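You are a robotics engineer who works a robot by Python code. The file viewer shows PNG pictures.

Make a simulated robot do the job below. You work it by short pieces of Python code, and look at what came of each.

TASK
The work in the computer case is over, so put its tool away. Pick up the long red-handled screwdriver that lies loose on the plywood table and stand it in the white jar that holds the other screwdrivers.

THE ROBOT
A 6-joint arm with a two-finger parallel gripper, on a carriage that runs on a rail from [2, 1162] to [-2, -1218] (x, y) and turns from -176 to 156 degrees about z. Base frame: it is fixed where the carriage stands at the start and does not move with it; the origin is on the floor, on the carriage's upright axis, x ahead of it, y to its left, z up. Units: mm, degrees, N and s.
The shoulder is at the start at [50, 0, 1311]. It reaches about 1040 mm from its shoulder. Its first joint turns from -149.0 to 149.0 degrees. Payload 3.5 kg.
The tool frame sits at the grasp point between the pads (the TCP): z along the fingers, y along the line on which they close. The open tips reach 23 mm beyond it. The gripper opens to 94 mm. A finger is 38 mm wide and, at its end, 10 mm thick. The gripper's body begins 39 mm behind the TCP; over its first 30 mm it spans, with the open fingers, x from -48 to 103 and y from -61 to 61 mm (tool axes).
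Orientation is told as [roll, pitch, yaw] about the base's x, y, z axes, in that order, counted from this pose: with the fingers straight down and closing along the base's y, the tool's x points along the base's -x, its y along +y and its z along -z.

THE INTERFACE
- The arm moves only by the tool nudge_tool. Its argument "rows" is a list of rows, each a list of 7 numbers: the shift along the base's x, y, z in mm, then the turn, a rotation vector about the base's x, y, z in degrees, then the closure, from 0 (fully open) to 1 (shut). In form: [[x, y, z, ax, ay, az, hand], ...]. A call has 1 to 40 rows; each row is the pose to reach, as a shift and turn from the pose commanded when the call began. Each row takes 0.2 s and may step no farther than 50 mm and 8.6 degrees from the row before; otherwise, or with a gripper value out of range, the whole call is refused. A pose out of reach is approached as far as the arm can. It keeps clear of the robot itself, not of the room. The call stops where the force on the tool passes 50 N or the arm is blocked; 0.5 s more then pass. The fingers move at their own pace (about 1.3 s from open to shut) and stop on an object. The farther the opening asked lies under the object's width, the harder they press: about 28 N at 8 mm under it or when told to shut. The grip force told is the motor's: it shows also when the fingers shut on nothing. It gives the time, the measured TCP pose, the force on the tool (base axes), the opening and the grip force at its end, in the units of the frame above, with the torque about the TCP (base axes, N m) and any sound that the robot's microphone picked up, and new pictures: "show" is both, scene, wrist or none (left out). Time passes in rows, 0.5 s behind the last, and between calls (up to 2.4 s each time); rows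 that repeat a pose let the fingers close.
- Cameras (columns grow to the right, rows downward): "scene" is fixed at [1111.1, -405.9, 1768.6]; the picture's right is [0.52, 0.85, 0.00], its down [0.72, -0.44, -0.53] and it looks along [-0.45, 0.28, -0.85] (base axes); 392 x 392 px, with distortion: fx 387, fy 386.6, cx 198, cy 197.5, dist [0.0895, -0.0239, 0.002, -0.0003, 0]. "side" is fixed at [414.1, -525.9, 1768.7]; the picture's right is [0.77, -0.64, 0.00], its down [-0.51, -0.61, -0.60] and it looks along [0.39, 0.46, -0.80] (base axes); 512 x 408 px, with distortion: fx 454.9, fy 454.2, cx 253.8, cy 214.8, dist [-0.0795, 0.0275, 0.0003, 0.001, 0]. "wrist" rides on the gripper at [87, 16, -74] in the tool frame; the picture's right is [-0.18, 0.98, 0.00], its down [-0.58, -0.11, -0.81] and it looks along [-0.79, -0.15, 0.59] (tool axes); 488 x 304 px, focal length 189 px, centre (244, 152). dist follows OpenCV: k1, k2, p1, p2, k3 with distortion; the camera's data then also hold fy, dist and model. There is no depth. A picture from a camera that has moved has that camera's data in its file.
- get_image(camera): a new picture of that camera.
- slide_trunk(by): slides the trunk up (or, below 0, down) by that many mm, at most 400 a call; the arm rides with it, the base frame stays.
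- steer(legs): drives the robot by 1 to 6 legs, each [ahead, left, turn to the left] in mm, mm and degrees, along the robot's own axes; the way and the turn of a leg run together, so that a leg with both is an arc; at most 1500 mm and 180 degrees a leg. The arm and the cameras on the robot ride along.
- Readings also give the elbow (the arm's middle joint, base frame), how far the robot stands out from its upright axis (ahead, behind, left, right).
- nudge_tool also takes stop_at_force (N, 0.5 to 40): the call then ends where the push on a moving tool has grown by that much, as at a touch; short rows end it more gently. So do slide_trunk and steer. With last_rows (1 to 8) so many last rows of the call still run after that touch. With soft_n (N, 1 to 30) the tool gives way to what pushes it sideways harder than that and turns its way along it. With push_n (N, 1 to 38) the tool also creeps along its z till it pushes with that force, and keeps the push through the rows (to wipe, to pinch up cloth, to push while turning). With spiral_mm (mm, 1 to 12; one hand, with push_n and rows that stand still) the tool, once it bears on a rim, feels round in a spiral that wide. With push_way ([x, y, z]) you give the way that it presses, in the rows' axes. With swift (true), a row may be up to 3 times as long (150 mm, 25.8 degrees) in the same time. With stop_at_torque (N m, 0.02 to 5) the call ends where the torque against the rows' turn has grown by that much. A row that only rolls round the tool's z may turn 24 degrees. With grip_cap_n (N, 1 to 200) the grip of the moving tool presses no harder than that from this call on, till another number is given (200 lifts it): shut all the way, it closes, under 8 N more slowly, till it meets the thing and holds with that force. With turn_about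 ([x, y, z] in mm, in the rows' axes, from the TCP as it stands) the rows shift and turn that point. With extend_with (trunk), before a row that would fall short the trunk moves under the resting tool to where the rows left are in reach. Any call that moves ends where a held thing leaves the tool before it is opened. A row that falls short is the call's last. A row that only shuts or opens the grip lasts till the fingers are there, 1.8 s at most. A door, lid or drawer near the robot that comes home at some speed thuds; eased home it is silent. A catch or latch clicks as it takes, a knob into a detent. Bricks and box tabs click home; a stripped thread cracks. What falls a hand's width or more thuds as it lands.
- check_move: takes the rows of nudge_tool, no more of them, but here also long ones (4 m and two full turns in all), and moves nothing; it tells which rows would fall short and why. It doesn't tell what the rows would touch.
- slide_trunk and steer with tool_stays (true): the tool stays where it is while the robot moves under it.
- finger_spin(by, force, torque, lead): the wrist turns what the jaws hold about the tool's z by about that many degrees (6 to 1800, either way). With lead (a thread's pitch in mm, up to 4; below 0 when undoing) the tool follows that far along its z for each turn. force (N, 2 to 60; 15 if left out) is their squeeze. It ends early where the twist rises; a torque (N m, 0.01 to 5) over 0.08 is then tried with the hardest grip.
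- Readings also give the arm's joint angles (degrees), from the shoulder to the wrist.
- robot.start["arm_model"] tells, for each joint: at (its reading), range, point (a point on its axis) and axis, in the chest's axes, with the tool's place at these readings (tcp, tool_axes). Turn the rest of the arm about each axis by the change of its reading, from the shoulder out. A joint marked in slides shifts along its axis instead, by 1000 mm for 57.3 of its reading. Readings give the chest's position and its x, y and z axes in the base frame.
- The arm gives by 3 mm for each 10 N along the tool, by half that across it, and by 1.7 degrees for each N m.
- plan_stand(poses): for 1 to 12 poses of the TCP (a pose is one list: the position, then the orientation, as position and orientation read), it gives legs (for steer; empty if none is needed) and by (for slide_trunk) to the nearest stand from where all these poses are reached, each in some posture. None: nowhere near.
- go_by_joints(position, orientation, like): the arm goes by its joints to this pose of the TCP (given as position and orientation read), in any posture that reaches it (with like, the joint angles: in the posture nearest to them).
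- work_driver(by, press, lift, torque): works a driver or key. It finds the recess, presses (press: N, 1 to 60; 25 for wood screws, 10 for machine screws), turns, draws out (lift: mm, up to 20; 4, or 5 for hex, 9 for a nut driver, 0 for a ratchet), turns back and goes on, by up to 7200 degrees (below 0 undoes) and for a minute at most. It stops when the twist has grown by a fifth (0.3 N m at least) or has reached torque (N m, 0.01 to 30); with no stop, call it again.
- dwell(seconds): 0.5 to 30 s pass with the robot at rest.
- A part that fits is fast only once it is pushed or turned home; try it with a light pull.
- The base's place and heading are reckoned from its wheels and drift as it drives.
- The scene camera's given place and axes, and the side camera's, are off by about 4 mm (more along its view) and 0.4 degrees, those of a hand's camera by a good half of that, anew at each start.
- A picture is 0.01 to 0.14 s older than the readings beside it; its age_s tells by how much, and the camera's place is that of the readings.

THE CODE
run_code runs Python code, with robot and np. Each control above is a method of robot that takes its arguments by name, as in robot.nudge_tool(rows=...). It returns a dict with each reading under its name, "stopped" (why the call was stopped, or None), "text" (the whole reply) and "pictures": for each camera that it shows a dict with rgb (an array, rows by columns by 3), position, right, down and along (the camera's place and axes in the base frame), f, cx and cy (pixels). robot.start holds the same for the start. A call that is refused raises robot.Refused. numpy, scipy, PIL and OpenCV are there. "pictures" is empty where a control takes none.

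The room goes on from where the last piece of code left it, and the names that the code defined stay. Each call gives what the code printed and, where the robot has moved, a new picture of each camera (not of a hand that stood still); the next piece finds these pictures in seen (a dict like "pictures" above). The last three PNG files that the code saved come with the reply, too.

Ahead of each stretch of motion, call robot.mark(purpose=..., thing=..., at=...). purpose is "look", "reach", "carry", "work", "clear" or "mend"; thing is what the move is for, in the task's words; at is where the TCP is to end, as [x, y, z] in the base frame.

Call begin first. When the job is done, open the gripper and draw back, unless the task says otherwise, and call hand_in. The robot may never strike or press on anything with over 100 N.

Request:
begin()

```text
The code runs in /workdir/runs/start0.
t: 0.0
position: [589.0, 211.2, 1139.0]
orientation: [0.0, 0.0, 0.0]
ft_force: [0.2, 0.0, -0.4]
torque: [0.03, -0.03, 0.02]
gripper_width: 93.9
grasp_force: 0.2
joint angles: [-21.4, 0.0, 5.1, 5.1, 0.0, -90.0, 21.4]
elbow: [499.5, 174.1, 1309.7]
trunk travel left (down, up): [-836.0, 134.0]
robot x, y, heading: [0.7, 3.0, -0.0]
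stands out: [638.0, 218.0, 1372.0, 1428.0]
chest position: [-0.6, 0.3, 1311.1]
chest axes: [[1.0, 0.0, 0.0], [0.0, 1.0, 0.0], [0.0, 0.0, 1.0]]
at 0 s; pictures: scene, wrist, side
```

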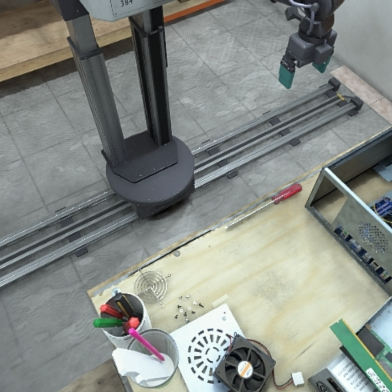

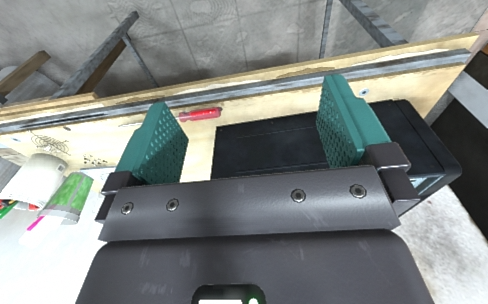

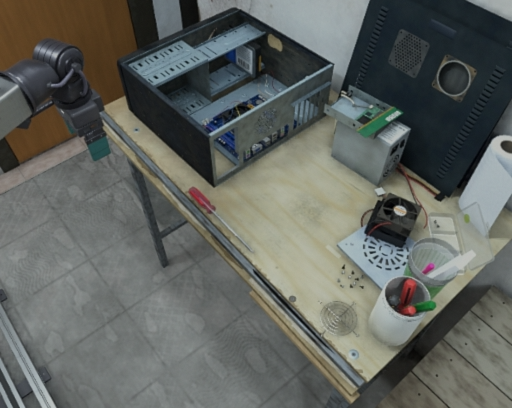

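```python
import cv2
from PIL import Image
print({k:v for k,v in robot.start.items() if k not in('pictures',)})
P=robot.start['pictures']
for k,v in P.items():
    print(k,{a:b for a,b in v.items() if a!='rgb'})
def save(pic,name,box=None,s=3):
    im=Image.fromarray(np.asarray(pic['rgb']).astype(np.uint8))
    if box: im=im.crop(box)
    im=im.resize((im.width*s,im.height*s),Image.BICUBIC); im.save(name)
save(P['scene'],'scene.png');save(P['side'],'side.png');save(P['wrist'],'wrist.png')
```

```text
{'stopped': None, 'text': 't: 0.0\nposition: [589.0, 211.2, 1139.0]\norientation: [0.0, 0.0, 0.0]\nft_force: [0.2, 0.0, -0.4]\ntorque: [0.03, -0.03, 0.02]\ngripper_width: 93.9\ngrasp_force: 0.2\njoint angles: [-21.4, 0.0, 5.1, 5.1, 0.0, -90.0, 21.4]\nelbow: [499.5, 174.1, 1309.7]\ntrunk travel left (down, up): [-836.0, 134.0]\nrobot x, y, heading: [0.7, 3.0, -0.0]\nstands out: [638.0, 218.0, 1372.0, 1428.0]\nchest position: [-0.6, 0.3, 1311.1]\nchest axes: [[1.0, 0.0, 0.0], [0.0, 1.0, 0.0], [0.0, 0.0, 1.0]]', 't': 0.0, 'position': [589.0, 211.2, 1139.0], 'orientation': [0.0, 0.0, 0.0], 'ft_force': [0.2, 0.0, -0.4], 'torque': [0.03, -0.03, 0.02], 'gripper_width': 93.9, 'grasp_force': 0.2, 'joint angles': [-21.4, 0.0, 5.1, 5.1, 0.0, -90.0, 21.4], 'elbow': [499.5, 174.1, 1309.7], 'trunk travel left (down, up)': [-836.0, 134.0], 'robot x, y, heading': [0.7, 3.0, -0.0], 'stands out': [638.0, 218.0, 1372.0, 1428.0], 'chest position': [-0.6, 0.3, 1311.1], 'chest axes': [[1.0, 0.0, 0.0], [0.0, 1.0, 0.0], [0.0, 0.0, 1.0]], 'arm_model': {'at': [-21.39, 0.0, 5.15, 5.14, 0.01, -89.97, 21.37], 'range': [[-147.0, 147.0], [0.0, 0.0], [0.0, 14.0], [0.0, 14.0], [-164.0, 164.0], [-115.0, 115.0], [-172.0, 172.0]], 'point': [[50.0, 0.0, -110.0], [50.0, 0.0, 0.0], [394.3, 134.9, 0.0], [496.5, 174.9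, 0.0], [496.5, 174.9, 0.0], [589.7, 211.4, 0.0], [589.7, 211.4, -65.0]], 'axis': [[0.0, 0.0, -1.0], [0.0, 0.0, 0.0], [0.9311, 0.3648, 0.0], [0.9311, 0.3648, 0.0], [0.9311, 0.3648, 0.0], [0.3648, -0.9311, -0.0001], [0.0005, 0.0003, -1.0]], 'slides': [False, False, True, True, False, False, False], 'tcp': [589.7, 211.5, -172.0], 'tool_axes': [[-1.0, -0.0004, -0.0005], [-0.0004, 1.0, 0.0003], [0.0005, 0.0003, -1.0]]}}
scene {'position': array([1111.1, -405.9, 1768.6]), 'right': array([0.5208, 0.8537, 0.    ]), 'down': array([ 0.7232, -0.4412, -0.5313]), 'along': array([-0.4536,  0.2767, -0.8472]), 'f': 387.0, 'cx': 198.0, 'cy': 197.5, 'fy': 386.6, 'dist': array([ 0.0895, -0.0239,  0.002 , -0.0003,  0.    ]), 'model': 'radial', 'age_s': 0.108}
wrist {'position': array([ 502.1,  228.1, 1213. ]), 'right': array([1.842e-01, 9.829e-01, 1.000e-04]), 'down': array([ 0.5813, -0.109 ,  0.8063]), 'along': array([ 0.7925, -0.1484, -0.5915]), 'f': 189.4, 'cx': 244.0, 'cy': 152.0, 'age_s': 0.036}
side {'position': array([ 414.1, -525.9, 1768.7]), 'right': array([ 0.7673, -0.6413,  0.    ]), 'down': array([-0.5128, -0.6136, -0.6004]), 'along': array([ 0.385 ,  0.4607, -0.7997]), 'f': 454.9, 'cx': 253.8, 'cy': 214.8, 'fy': 454.2, 'dist': array([-0.0795,  0.0275,  0.0003,  0.001 ,  0.    ]), 'model': 'radial', 'age_s': 0.108}
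at 0 s; pictures: scene.png, side.png, wrist.png
```

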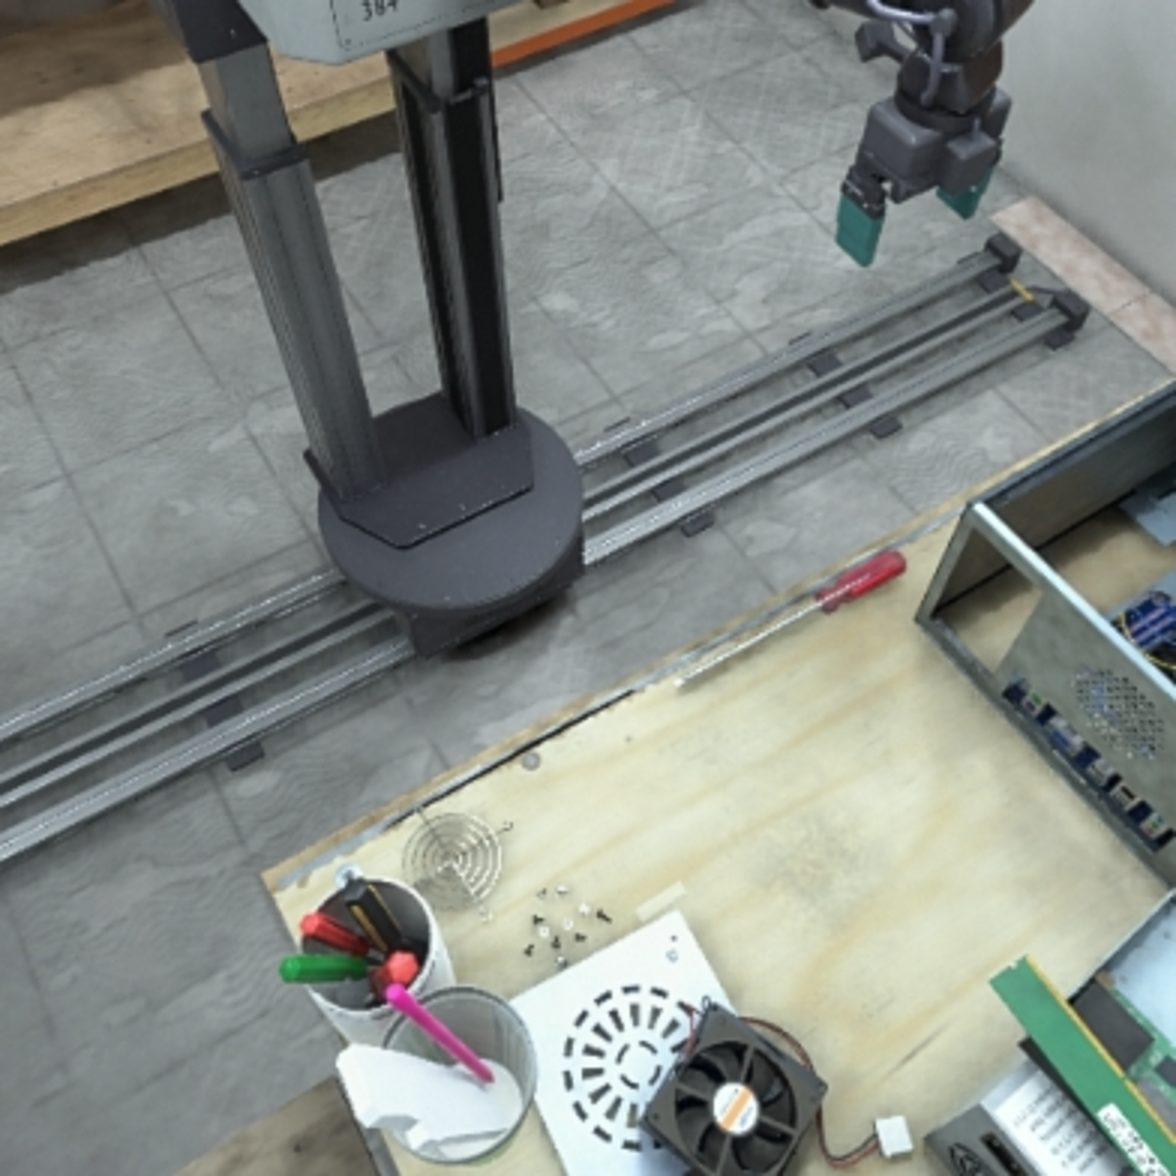

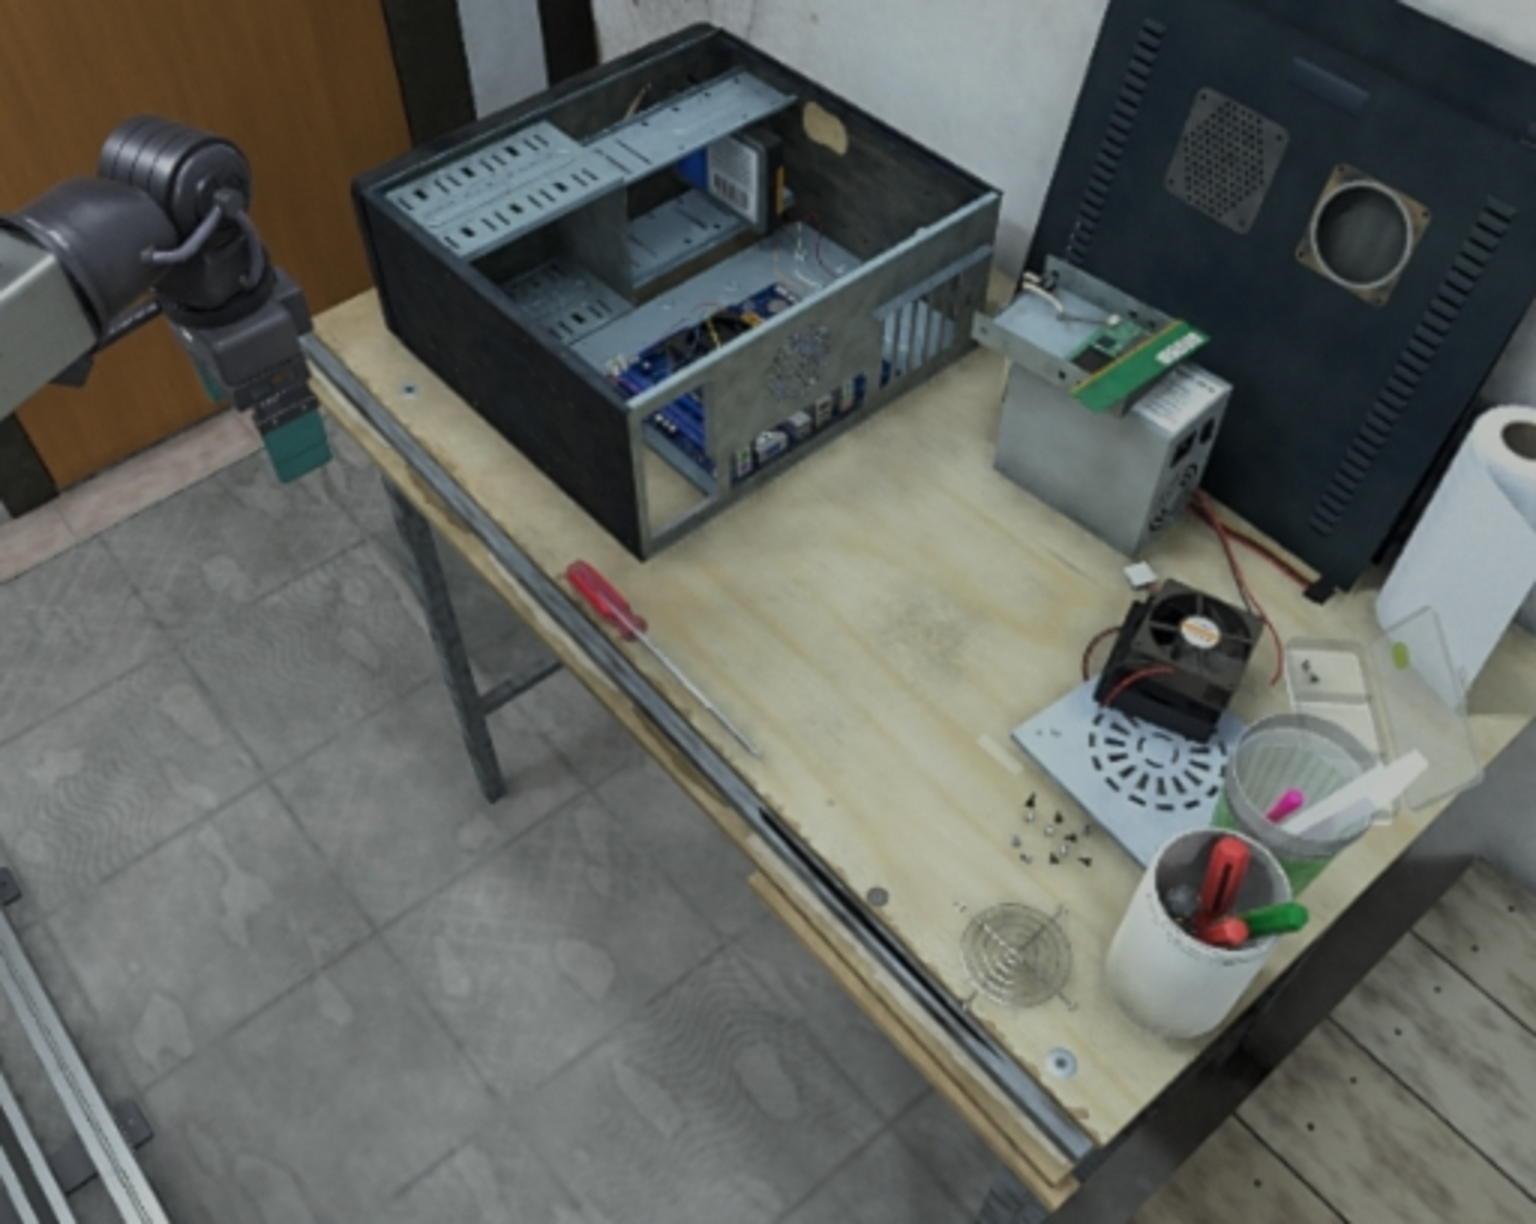

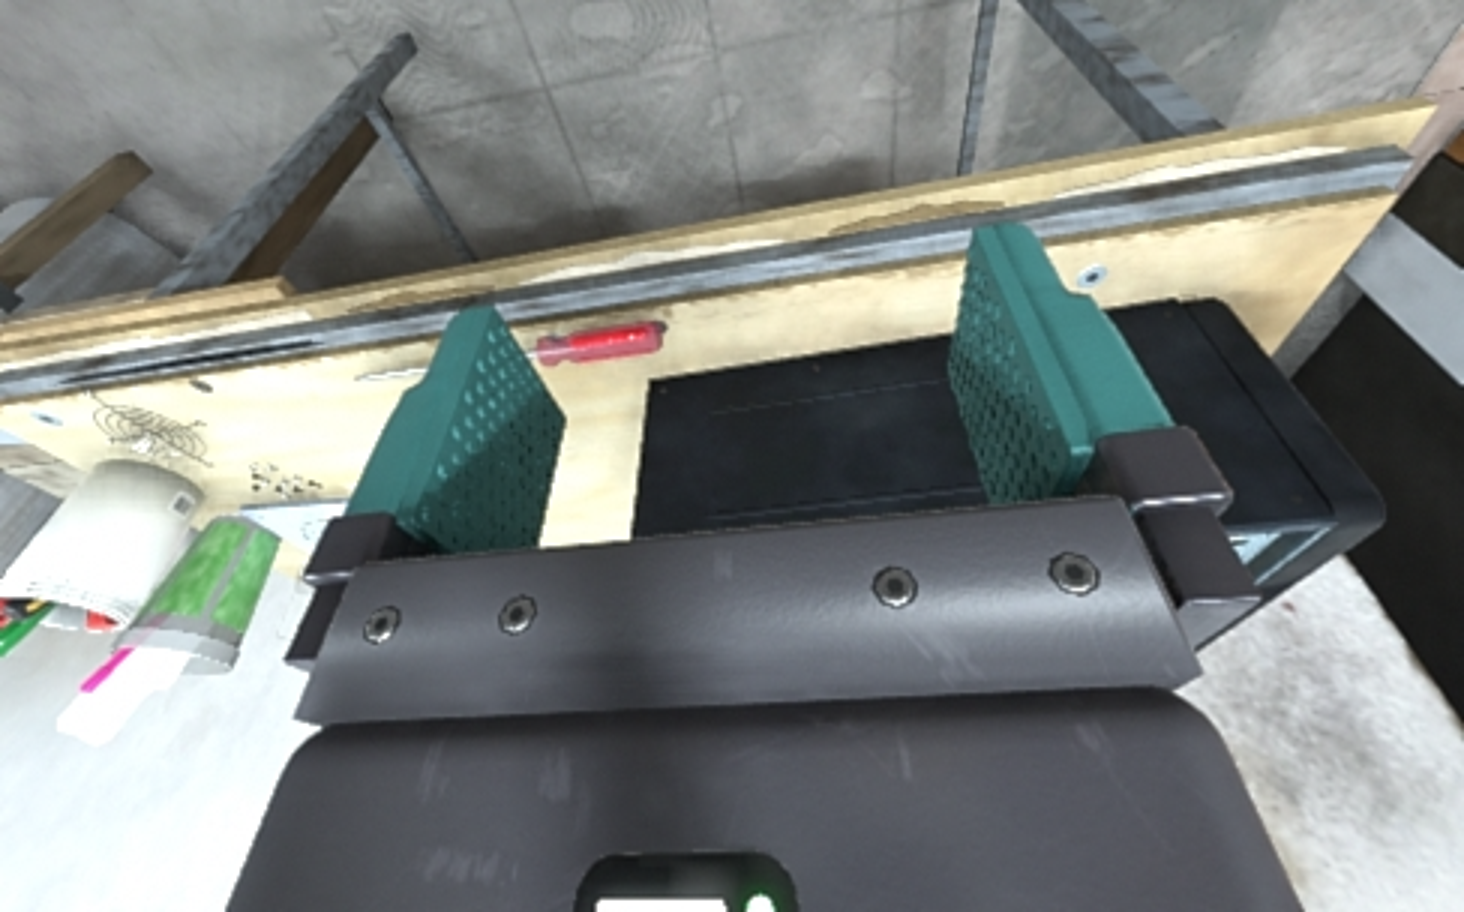

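```python
from PIL import ImageDraw
from scipy.spatial.transform import Rotation as Rot
def grab(cam,n=6):
    acc=[];
    for i in range(n):
        r=robot.get_image(camera=cam); p=r['pictures'][cam]; acc.append(np.asarray(p['rgb']).astype(float))
    p=dict(p); p['rgb']=np.mean(acc,0); return p
def K(p): return np.array([[p['f'],0,p['cx']],[0,p.get('fy',p['f']),p['cy']],[0,0,1.]])
def D(p): return np.array(p.get('dist',np.zeros(5)),float)
def ray(p,uv):
    n=cv2.undistortPoints(np.array([[uv]],float),K(p),D(p))[0,0]
    d=np.array(p['right'])*n[0]+np.array(p['down'])*n[1]+np.array(p['along']); return np.array(p['position'],float),d/np.linalg.norm(d)
def proj(p,X):
    X=np.atleast_2d(np.array(X,float))-p['position']; R=np.array([p['right'],p['down'],p['along']])
    return cv2.projectPoints((X@R.T).reshape(-1,1,3),np.zeros(3),np.zeros(3),K(p),D(p))[0][:,0]
def tri(*obs):
    A=np.zeros((3,3));b=np.zeros(3);rs=[]
    for p,uv in obs:
        o,d=ray(p,uv);M=np.eye(3)-np.outer(d,d);A+=M;b+=M@o;rs.append((o,M))
    X=np.linalg.solve(A,b);return X.round(1),[round(float(np.linalg.norm(M@(X-o))),1) for o,M in rs]
def onz(p,uv,z):
    o,d=ray(p,uv);return (o+d*(z-o[2])/d[2]).round(1)
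def crop(p,name,box,s=10,pts=None,step=10,gam=1.0):
    a=np.clip(np.asarray(p['rgb']).astype(float),0,255)
    a=255*(a/255)**gam
    im=Image.fromarray(a.astype(np.uint8)).crop(box); im=im.resize((im.width*s,im.height*s),Image.BICUBIC)
    d=ImageDraw.Draw(im)
    for u in range((box[0]//step+1)*step,box[2],step):
        x=(u-box[0]+.5)*s; d.line([x,0,x,8],fill=(255,255,0)); d.text((x+2,8),str(u),fill=(255,0,255))
    for v in range((box[1]//step+1)*step,box[3],step):
        y=(v-box[1]+.5)*s; d.line([0,y,8,y],fill=(255,255,0)); d.text((10,y-4),str(v),fill=(255,0,255))
    if pts is not None:
        for uv in proj(p,pts):
            x=(uv[0]-box[0]+.5)*s;y=(uv[1]-box[1]+.5)*s; d.ellipse([x-2,y-2,x+2,y+2],fill=(0,255,255))
    im.save(name)
S0=grab('scene');D0=grab('side');W0=grab('wrist')
crop(S0,'a.png',(210,160,330,250),10)
crop(D0,'b.png',(170,170,280,270),10)
crop(W0,'c.png',(105,85,245,150),9)
```

```text
at 0 s; pictures: a.png, b.png, c.png
```

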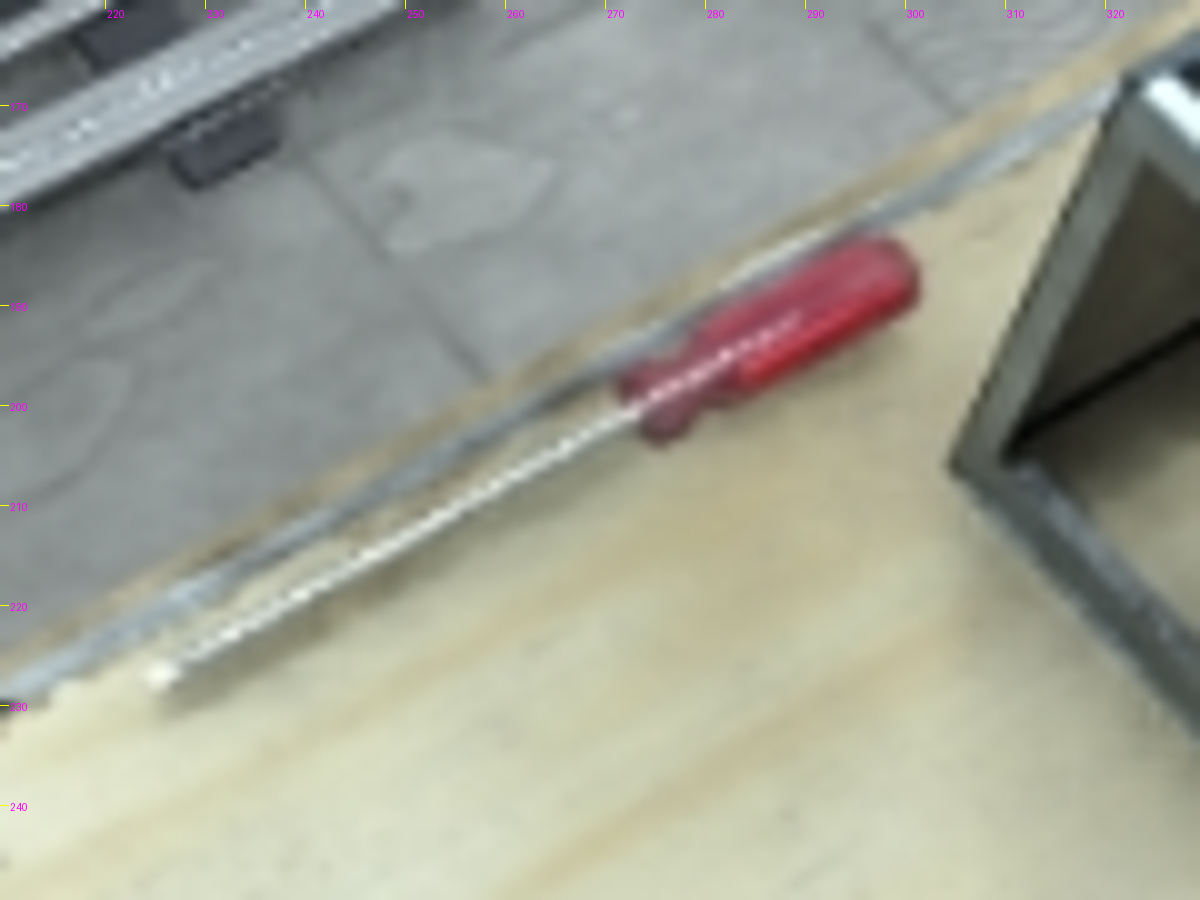

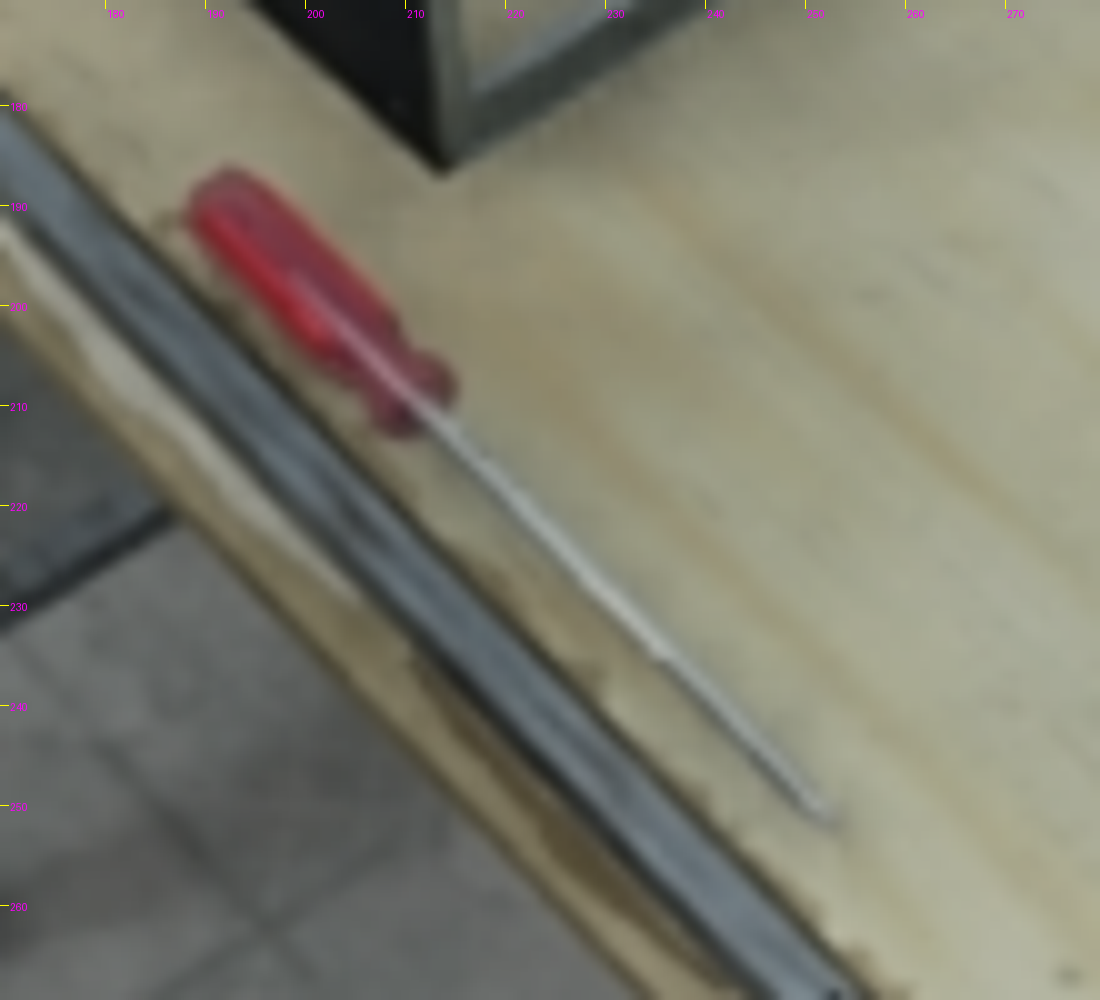

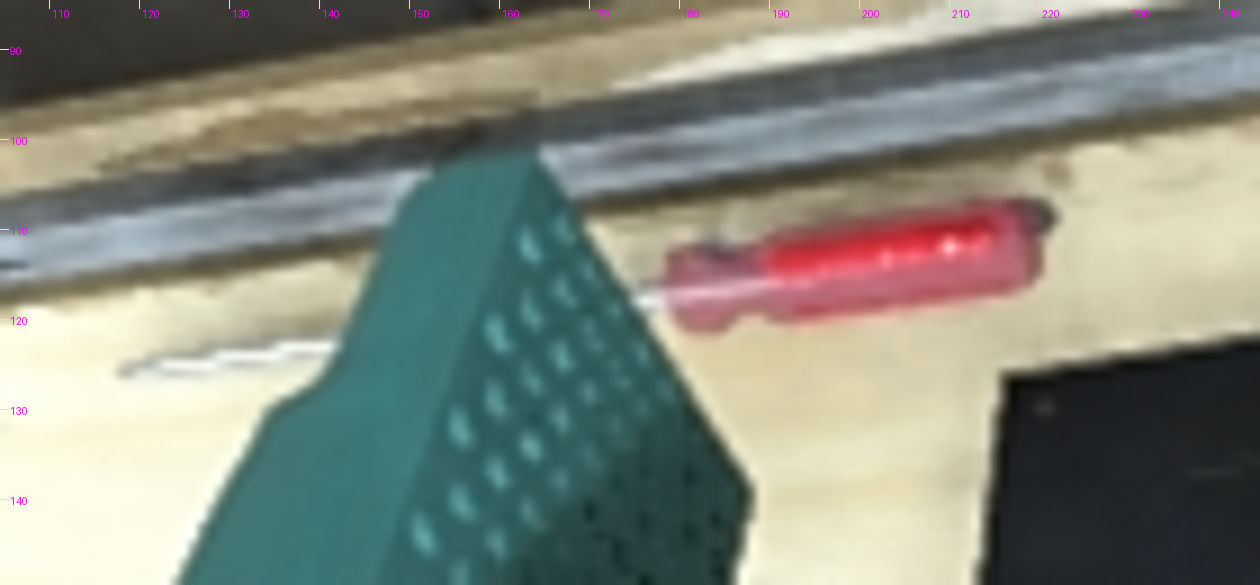

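```python
print('tip',tri((S0,(224,227.8)),(D0,(253,252.2)),(W0,(117.5,126))), tri((S0,(224,227.8)),(D0,(253,252.2))))
print('neck',tri((S0,(273,200.3)),(D0,(211.8,210.3)),(W0,(178.8,117.3))),tri((S0,(273,200.3)),(D0,(211.8,210.3))))
print('butt',tri((S0,(300.3,185.5)),(D0,(190.5,188.3)),(W0,(220,111.5))),tri((S0,(300.3,185.5)),(D0,(190.5,188.3))))
print('case bottom corner',tri((S0,(304.3,206)),(D0,(213.6,187.2)),(W0,(216,126))))
print('case top corner',tri((S0,(323,167)),(D0,(209.5,135))))
print('washer',tri((S0,(176.5,253.3)),(D0,(292,298.3)),(W0,(66.7,128.2))))
print('washer2',tri((S0,(115.5,291.5)),(D0,(353.2,353.8)),(W0,(15,139))))
print('grille',tri((S0,(150.5,286.3)),(D0,(338.5,318))))
crop(S0,'a.png',(80,275,190,392),10)
crop(D0,'b.png',(355,225,485,355),9)
crop(W0,'c.png',(0,140,110,255),9)
```

```text
tip (array([ 759. , -113.4,  908.9]), [3.0, 3.6, 1.6]) (array([ 759.9, -112.9,  908.8]), [3.2, 3.2])
neck (array([758.4,  38.4, 910.9]), [2.7, 3.5, 2.0]) (array([759.2,  39.6, 910.2]), [2.9, 2.9])
butt (array([759.3, 129.1, 909.4]), [2.3, 2.8, 0.8]) (array([759.7, 128.9, 910.2]), [2.5, 2.5])
case bottom corner (array([810.4, 103.4, 898.3]), [2.2, 2.8, 0.9])
case top corner (array([ 813.9,  101.5, 1074.7]), [3.2, 3.2])
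washer (array([ 752.4, -248.3,  899.1]), [2.6, 2.8, 2.9])
washer2 (array([ 761.6, -413.8,  899.9]), [2.3, 2.4, 3.4])
grille (array([ 795.3, -340.8,  900.7]), [0.5, 0.5])
at 0 s; pictures: a.png, b.png, c.png
```

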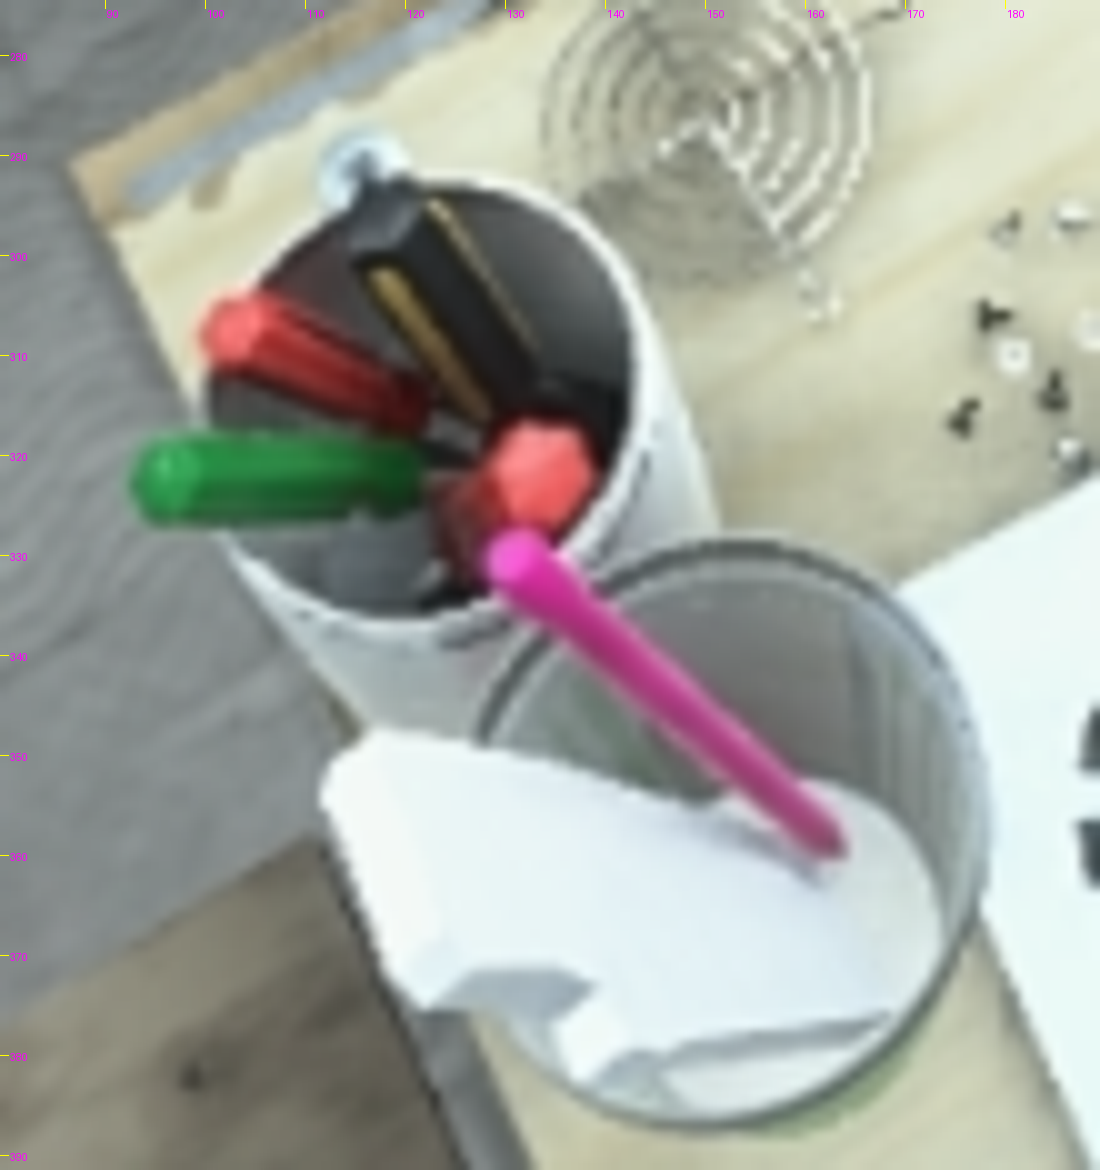

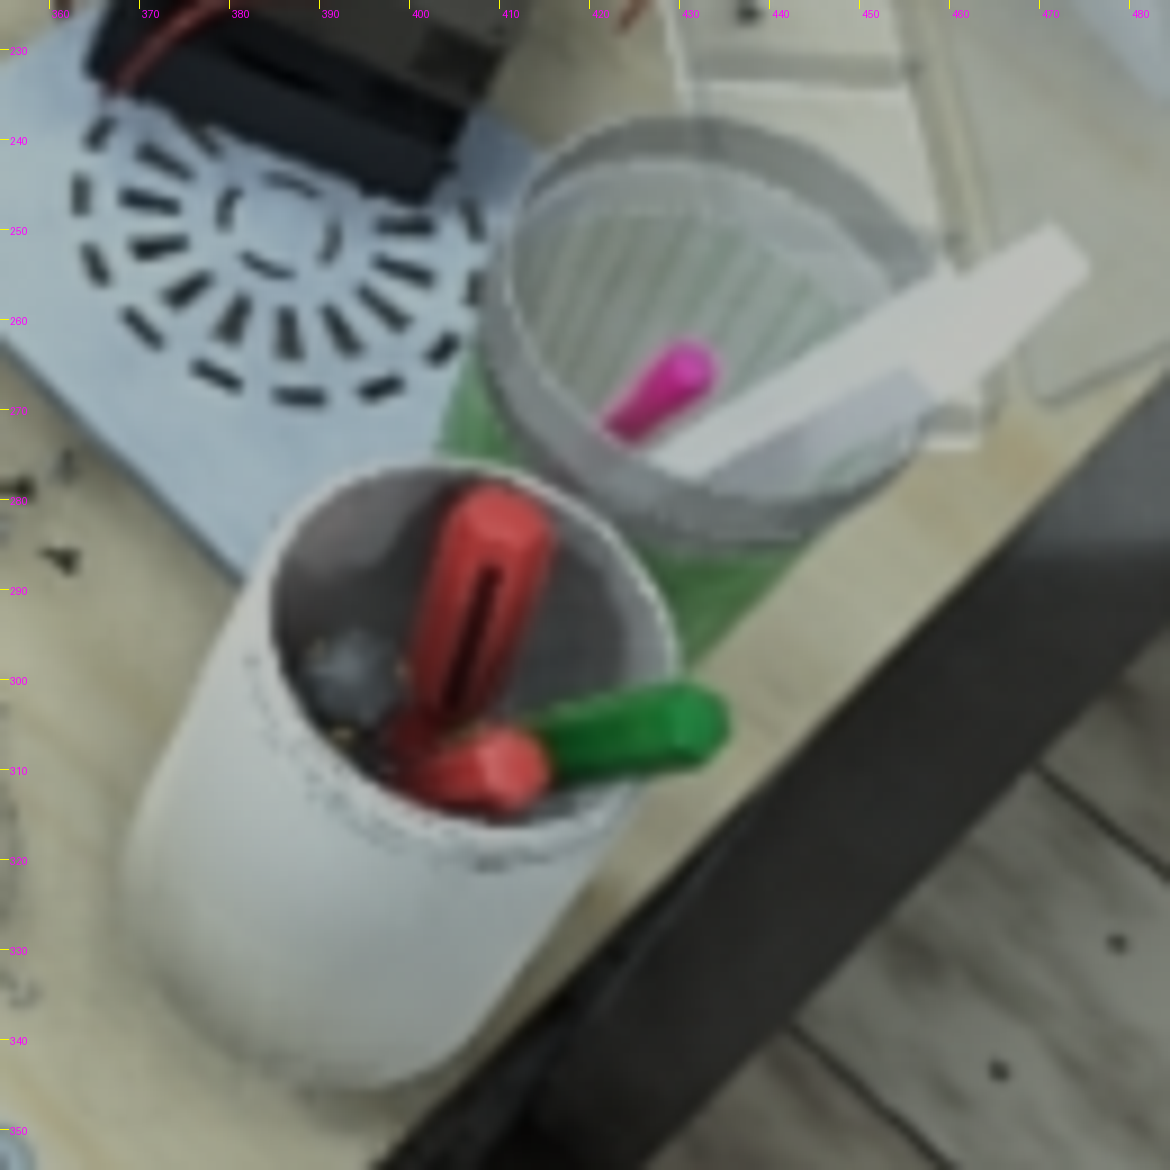

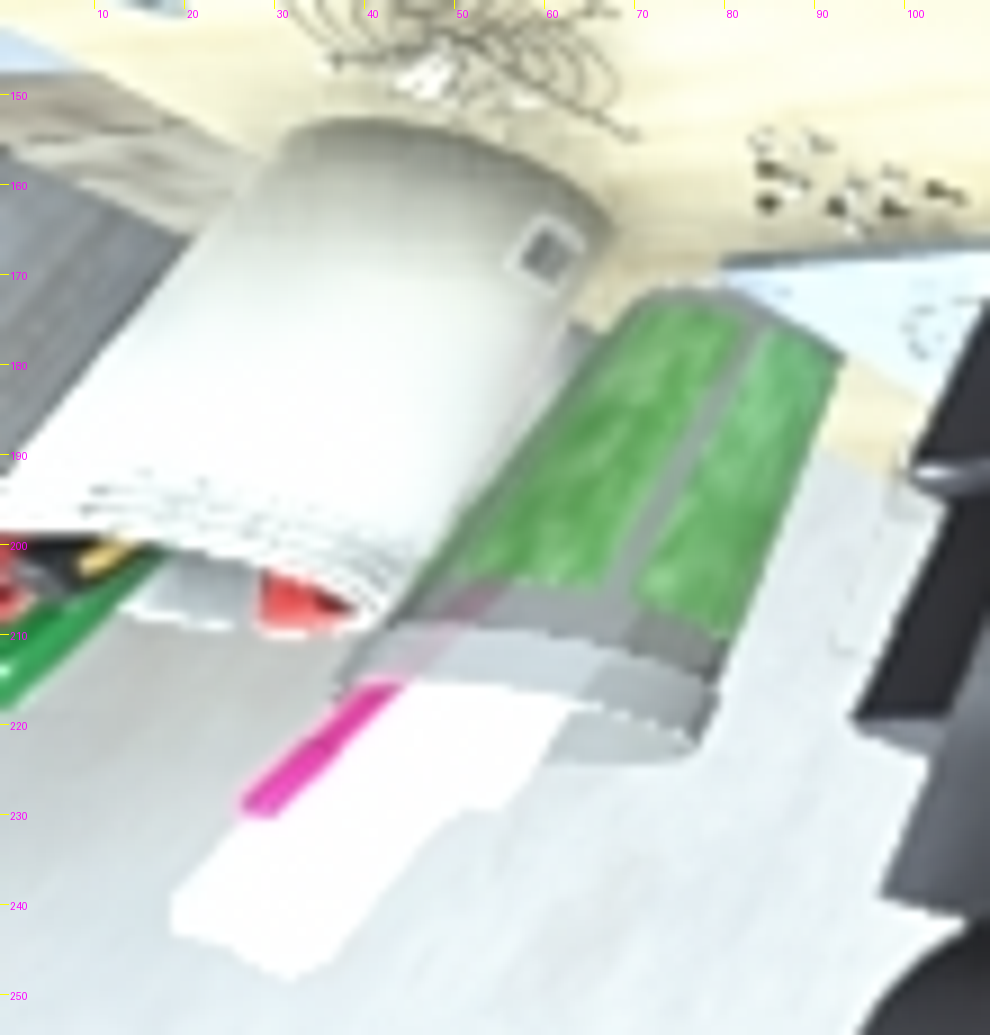

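```python
from scipy.optimize import least_squares
def c2p(box,s,pts): return [(box[0]+x/s-.5,box[1]+y/s-.5) for x,y in pts]
rimS=c2p((80,275),10,[(450,178),(540,197),(600,250),(635,330),(638,410),(620,490),(480,606),(400,625),(320,612),(250,565),(203,420),(270,262),(320,215)])
rimD=c2p((355,225),9,[(440,461),(360,470),(300,515),(268,590),(275,670),(320,745),(400,808),(500,832),(590,818),(676,670),(655,595),(600,525),(530,480)])
def res(q):
    r=[]
    for p,pts in((S0,rimS),(D0,rimD)):
        for uv in pts:
            o,d=ray(p,uv);X=o+d*(q[2]-o[2])/d[2]; r.append(np.hypot(X[0]-q[0],X[1]-q[1])-q[3])
    return r
f=least_squares(res,[850,-420,1030,40]);print(f.x,np.round(f.fun,1))
for nm,a,b in [('green',(170,480),(700,720)),('red small',(238,333),(515,770)),('red big',(545,470),(500,515)),('black',(380,215),(352,675)),('pink',(520,560),(690,368))]:
    print(nm,tri((S0,c2p((80,275),10,[a])[0]),(D0,c2p((355,225),9,[b])[0])))
print('white top',tri((S0,c2p((80,275),10,[(350,760)])[0]),(W0,c2p((0,140),9,[(175,915)])[0])),tri((S0,c2p((80,275),10,[(420,990)])[0]),(W0,c2p((0,140),9,[(290,970)])[0]),(D0,c2p((355,225),9,[(1070,245)])[0])))
q=f.x;th=np.linspace(0,2*np.pi,40)
pts=[[q[0]+q[3]*np.cos(t),q[1]+q[3]*np.sin(t),z] for t in th for z in(q[2],899)]
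crop(S0,'a.png',(85,280,160,355),14,pts,gam=.6)
crop(D0,'b.png',(360,265,445,355),12,pts,gam=.6)
crop(W0,'c.png',(0,140,110,255),9,pts)
```

```text
[ 862.4158202  -419.80372004 1033.55660824   41.02128309] [-0.9 -0.8 -1.5 -1.9 -1.4  0.5 -0.4  0.3  0.7  1.   0.2 -0.4  0.1  0.8
  2.   1.4  0.8  0.8  0.4  0.4 -0.5 -0.4 -1.1 -0.7 -0.1  0.6]
green (array([ 863.2, -463.3, 1065.6]), [0.7, 0.7])
red small (array([ 838.9, -444.3, 1047. ]), [0.4, 0.4])
red big (array([ 887.6, -406.3, 1036.7]), [1.4, 1.4])
black (array([ 831.6, -411.7, 1045.3]), [1.8, 1.8])
pink (array([ 912.8, -416.9, 1082.2]), [0.8, 0.8])
white top (array([ 929.8, -455.4, 1105.8]), [3.7, 3.7]) (array([ 967.5, -456. , 1114.9]), [3.6, 4.0, 3.4])
at 0 s; pictures: a.png, b.png, c.png
```

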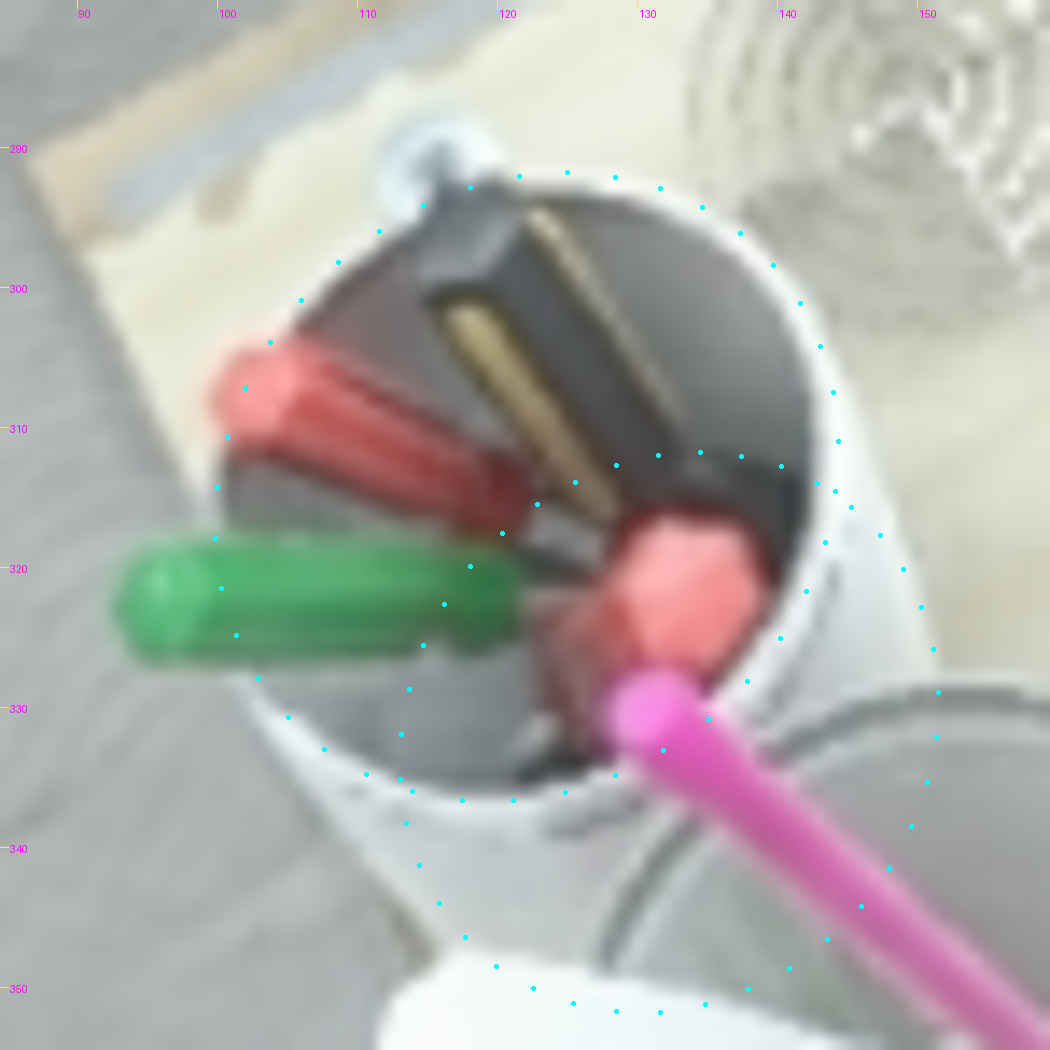

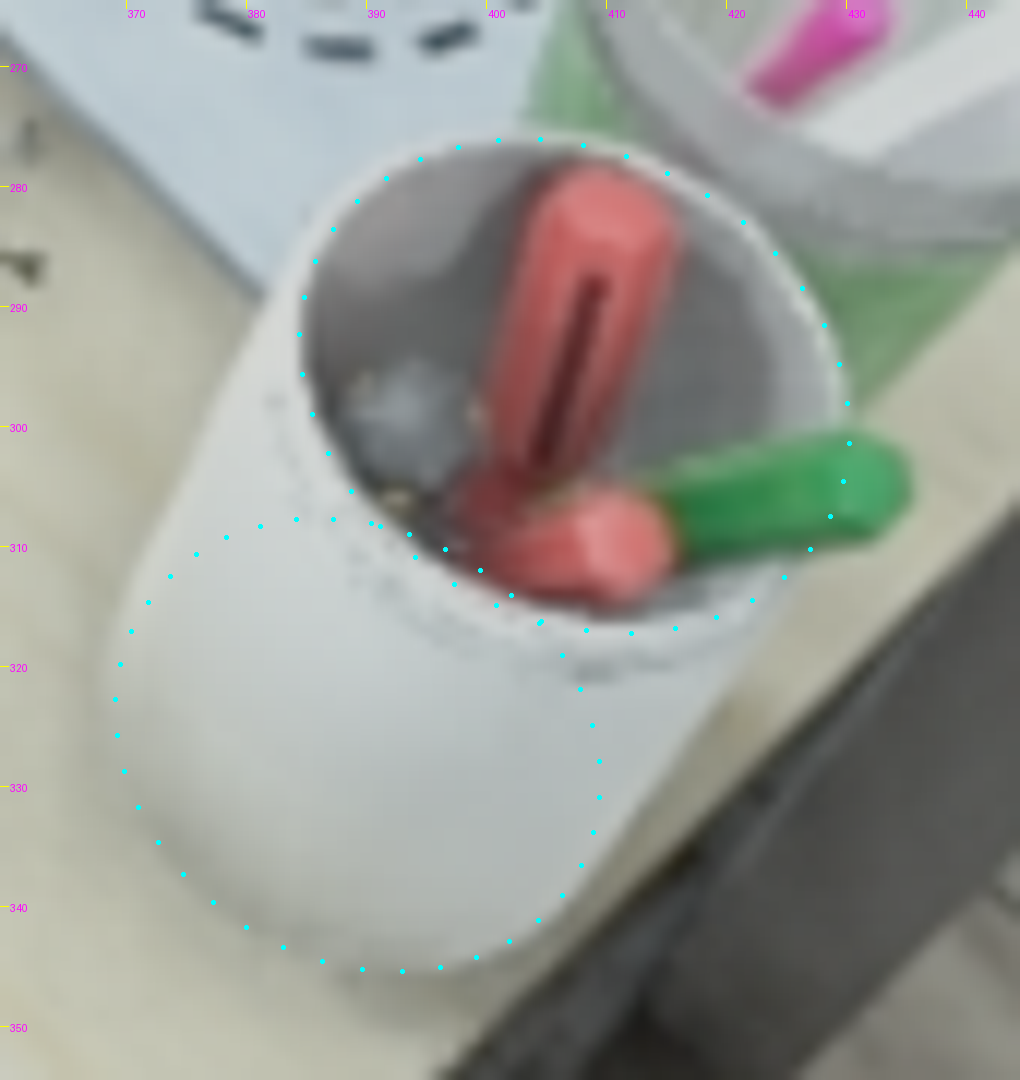

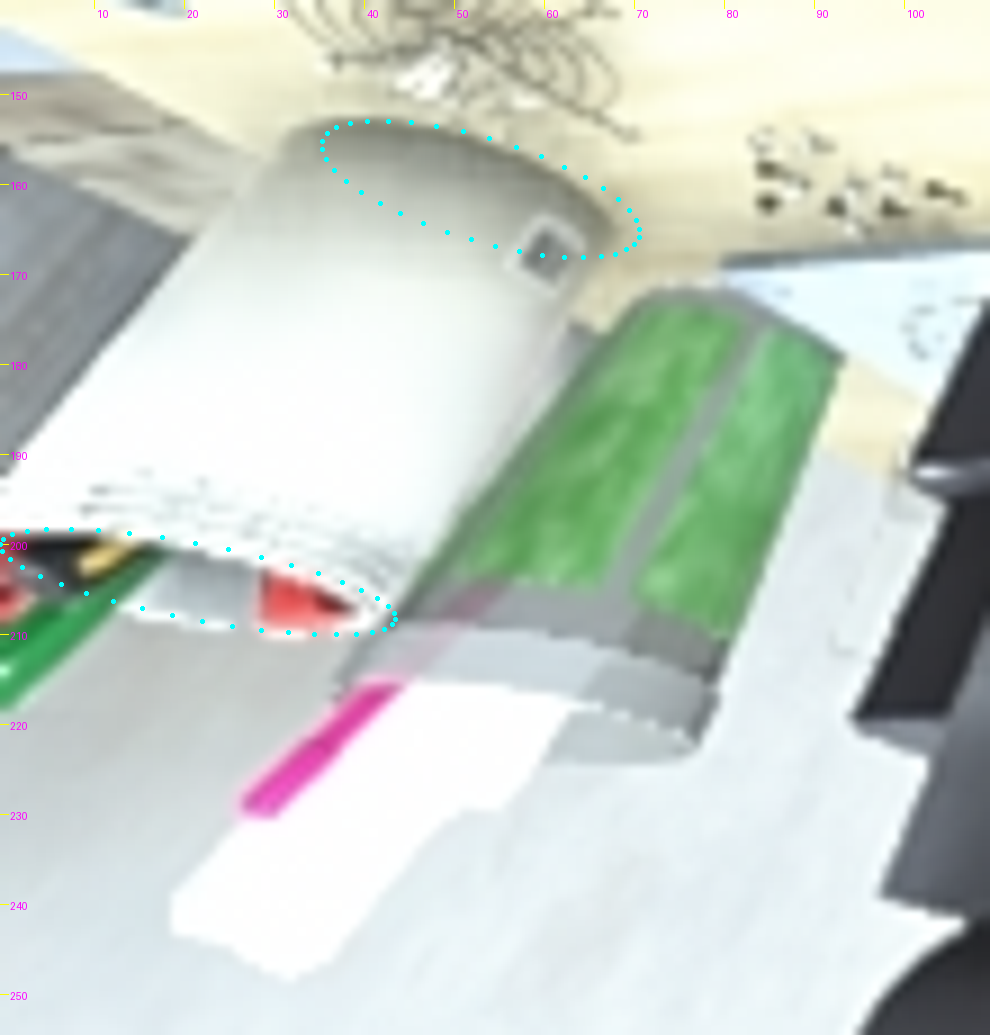

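```python
T0=np.array([589.,211.2,1139.]);R0=np.diag([-1.,1,-1])
box=[[x,y,z] for x in(-48,103) for y in(-61,61) for z in(-39,-69)]+[[x,y,23] for x in(-19,19) for y in(-57,-47,47,57)]+[[87,16,-74],[0,0,0],[0,0,-172]]
pts=T0+np.array(box)@R0.T
crop(S0,'a.png',(255,0,365,100),10,pts,gam=.6)
crop(D0,'b.png',(0,30,130,170),8,pts,gam=.6)
crop(W0,'c.png',(0,0,488,304),3,pts[8:16],step=20)
```

```text
at 0 s; pictures: a.png, b.png, c.png
```

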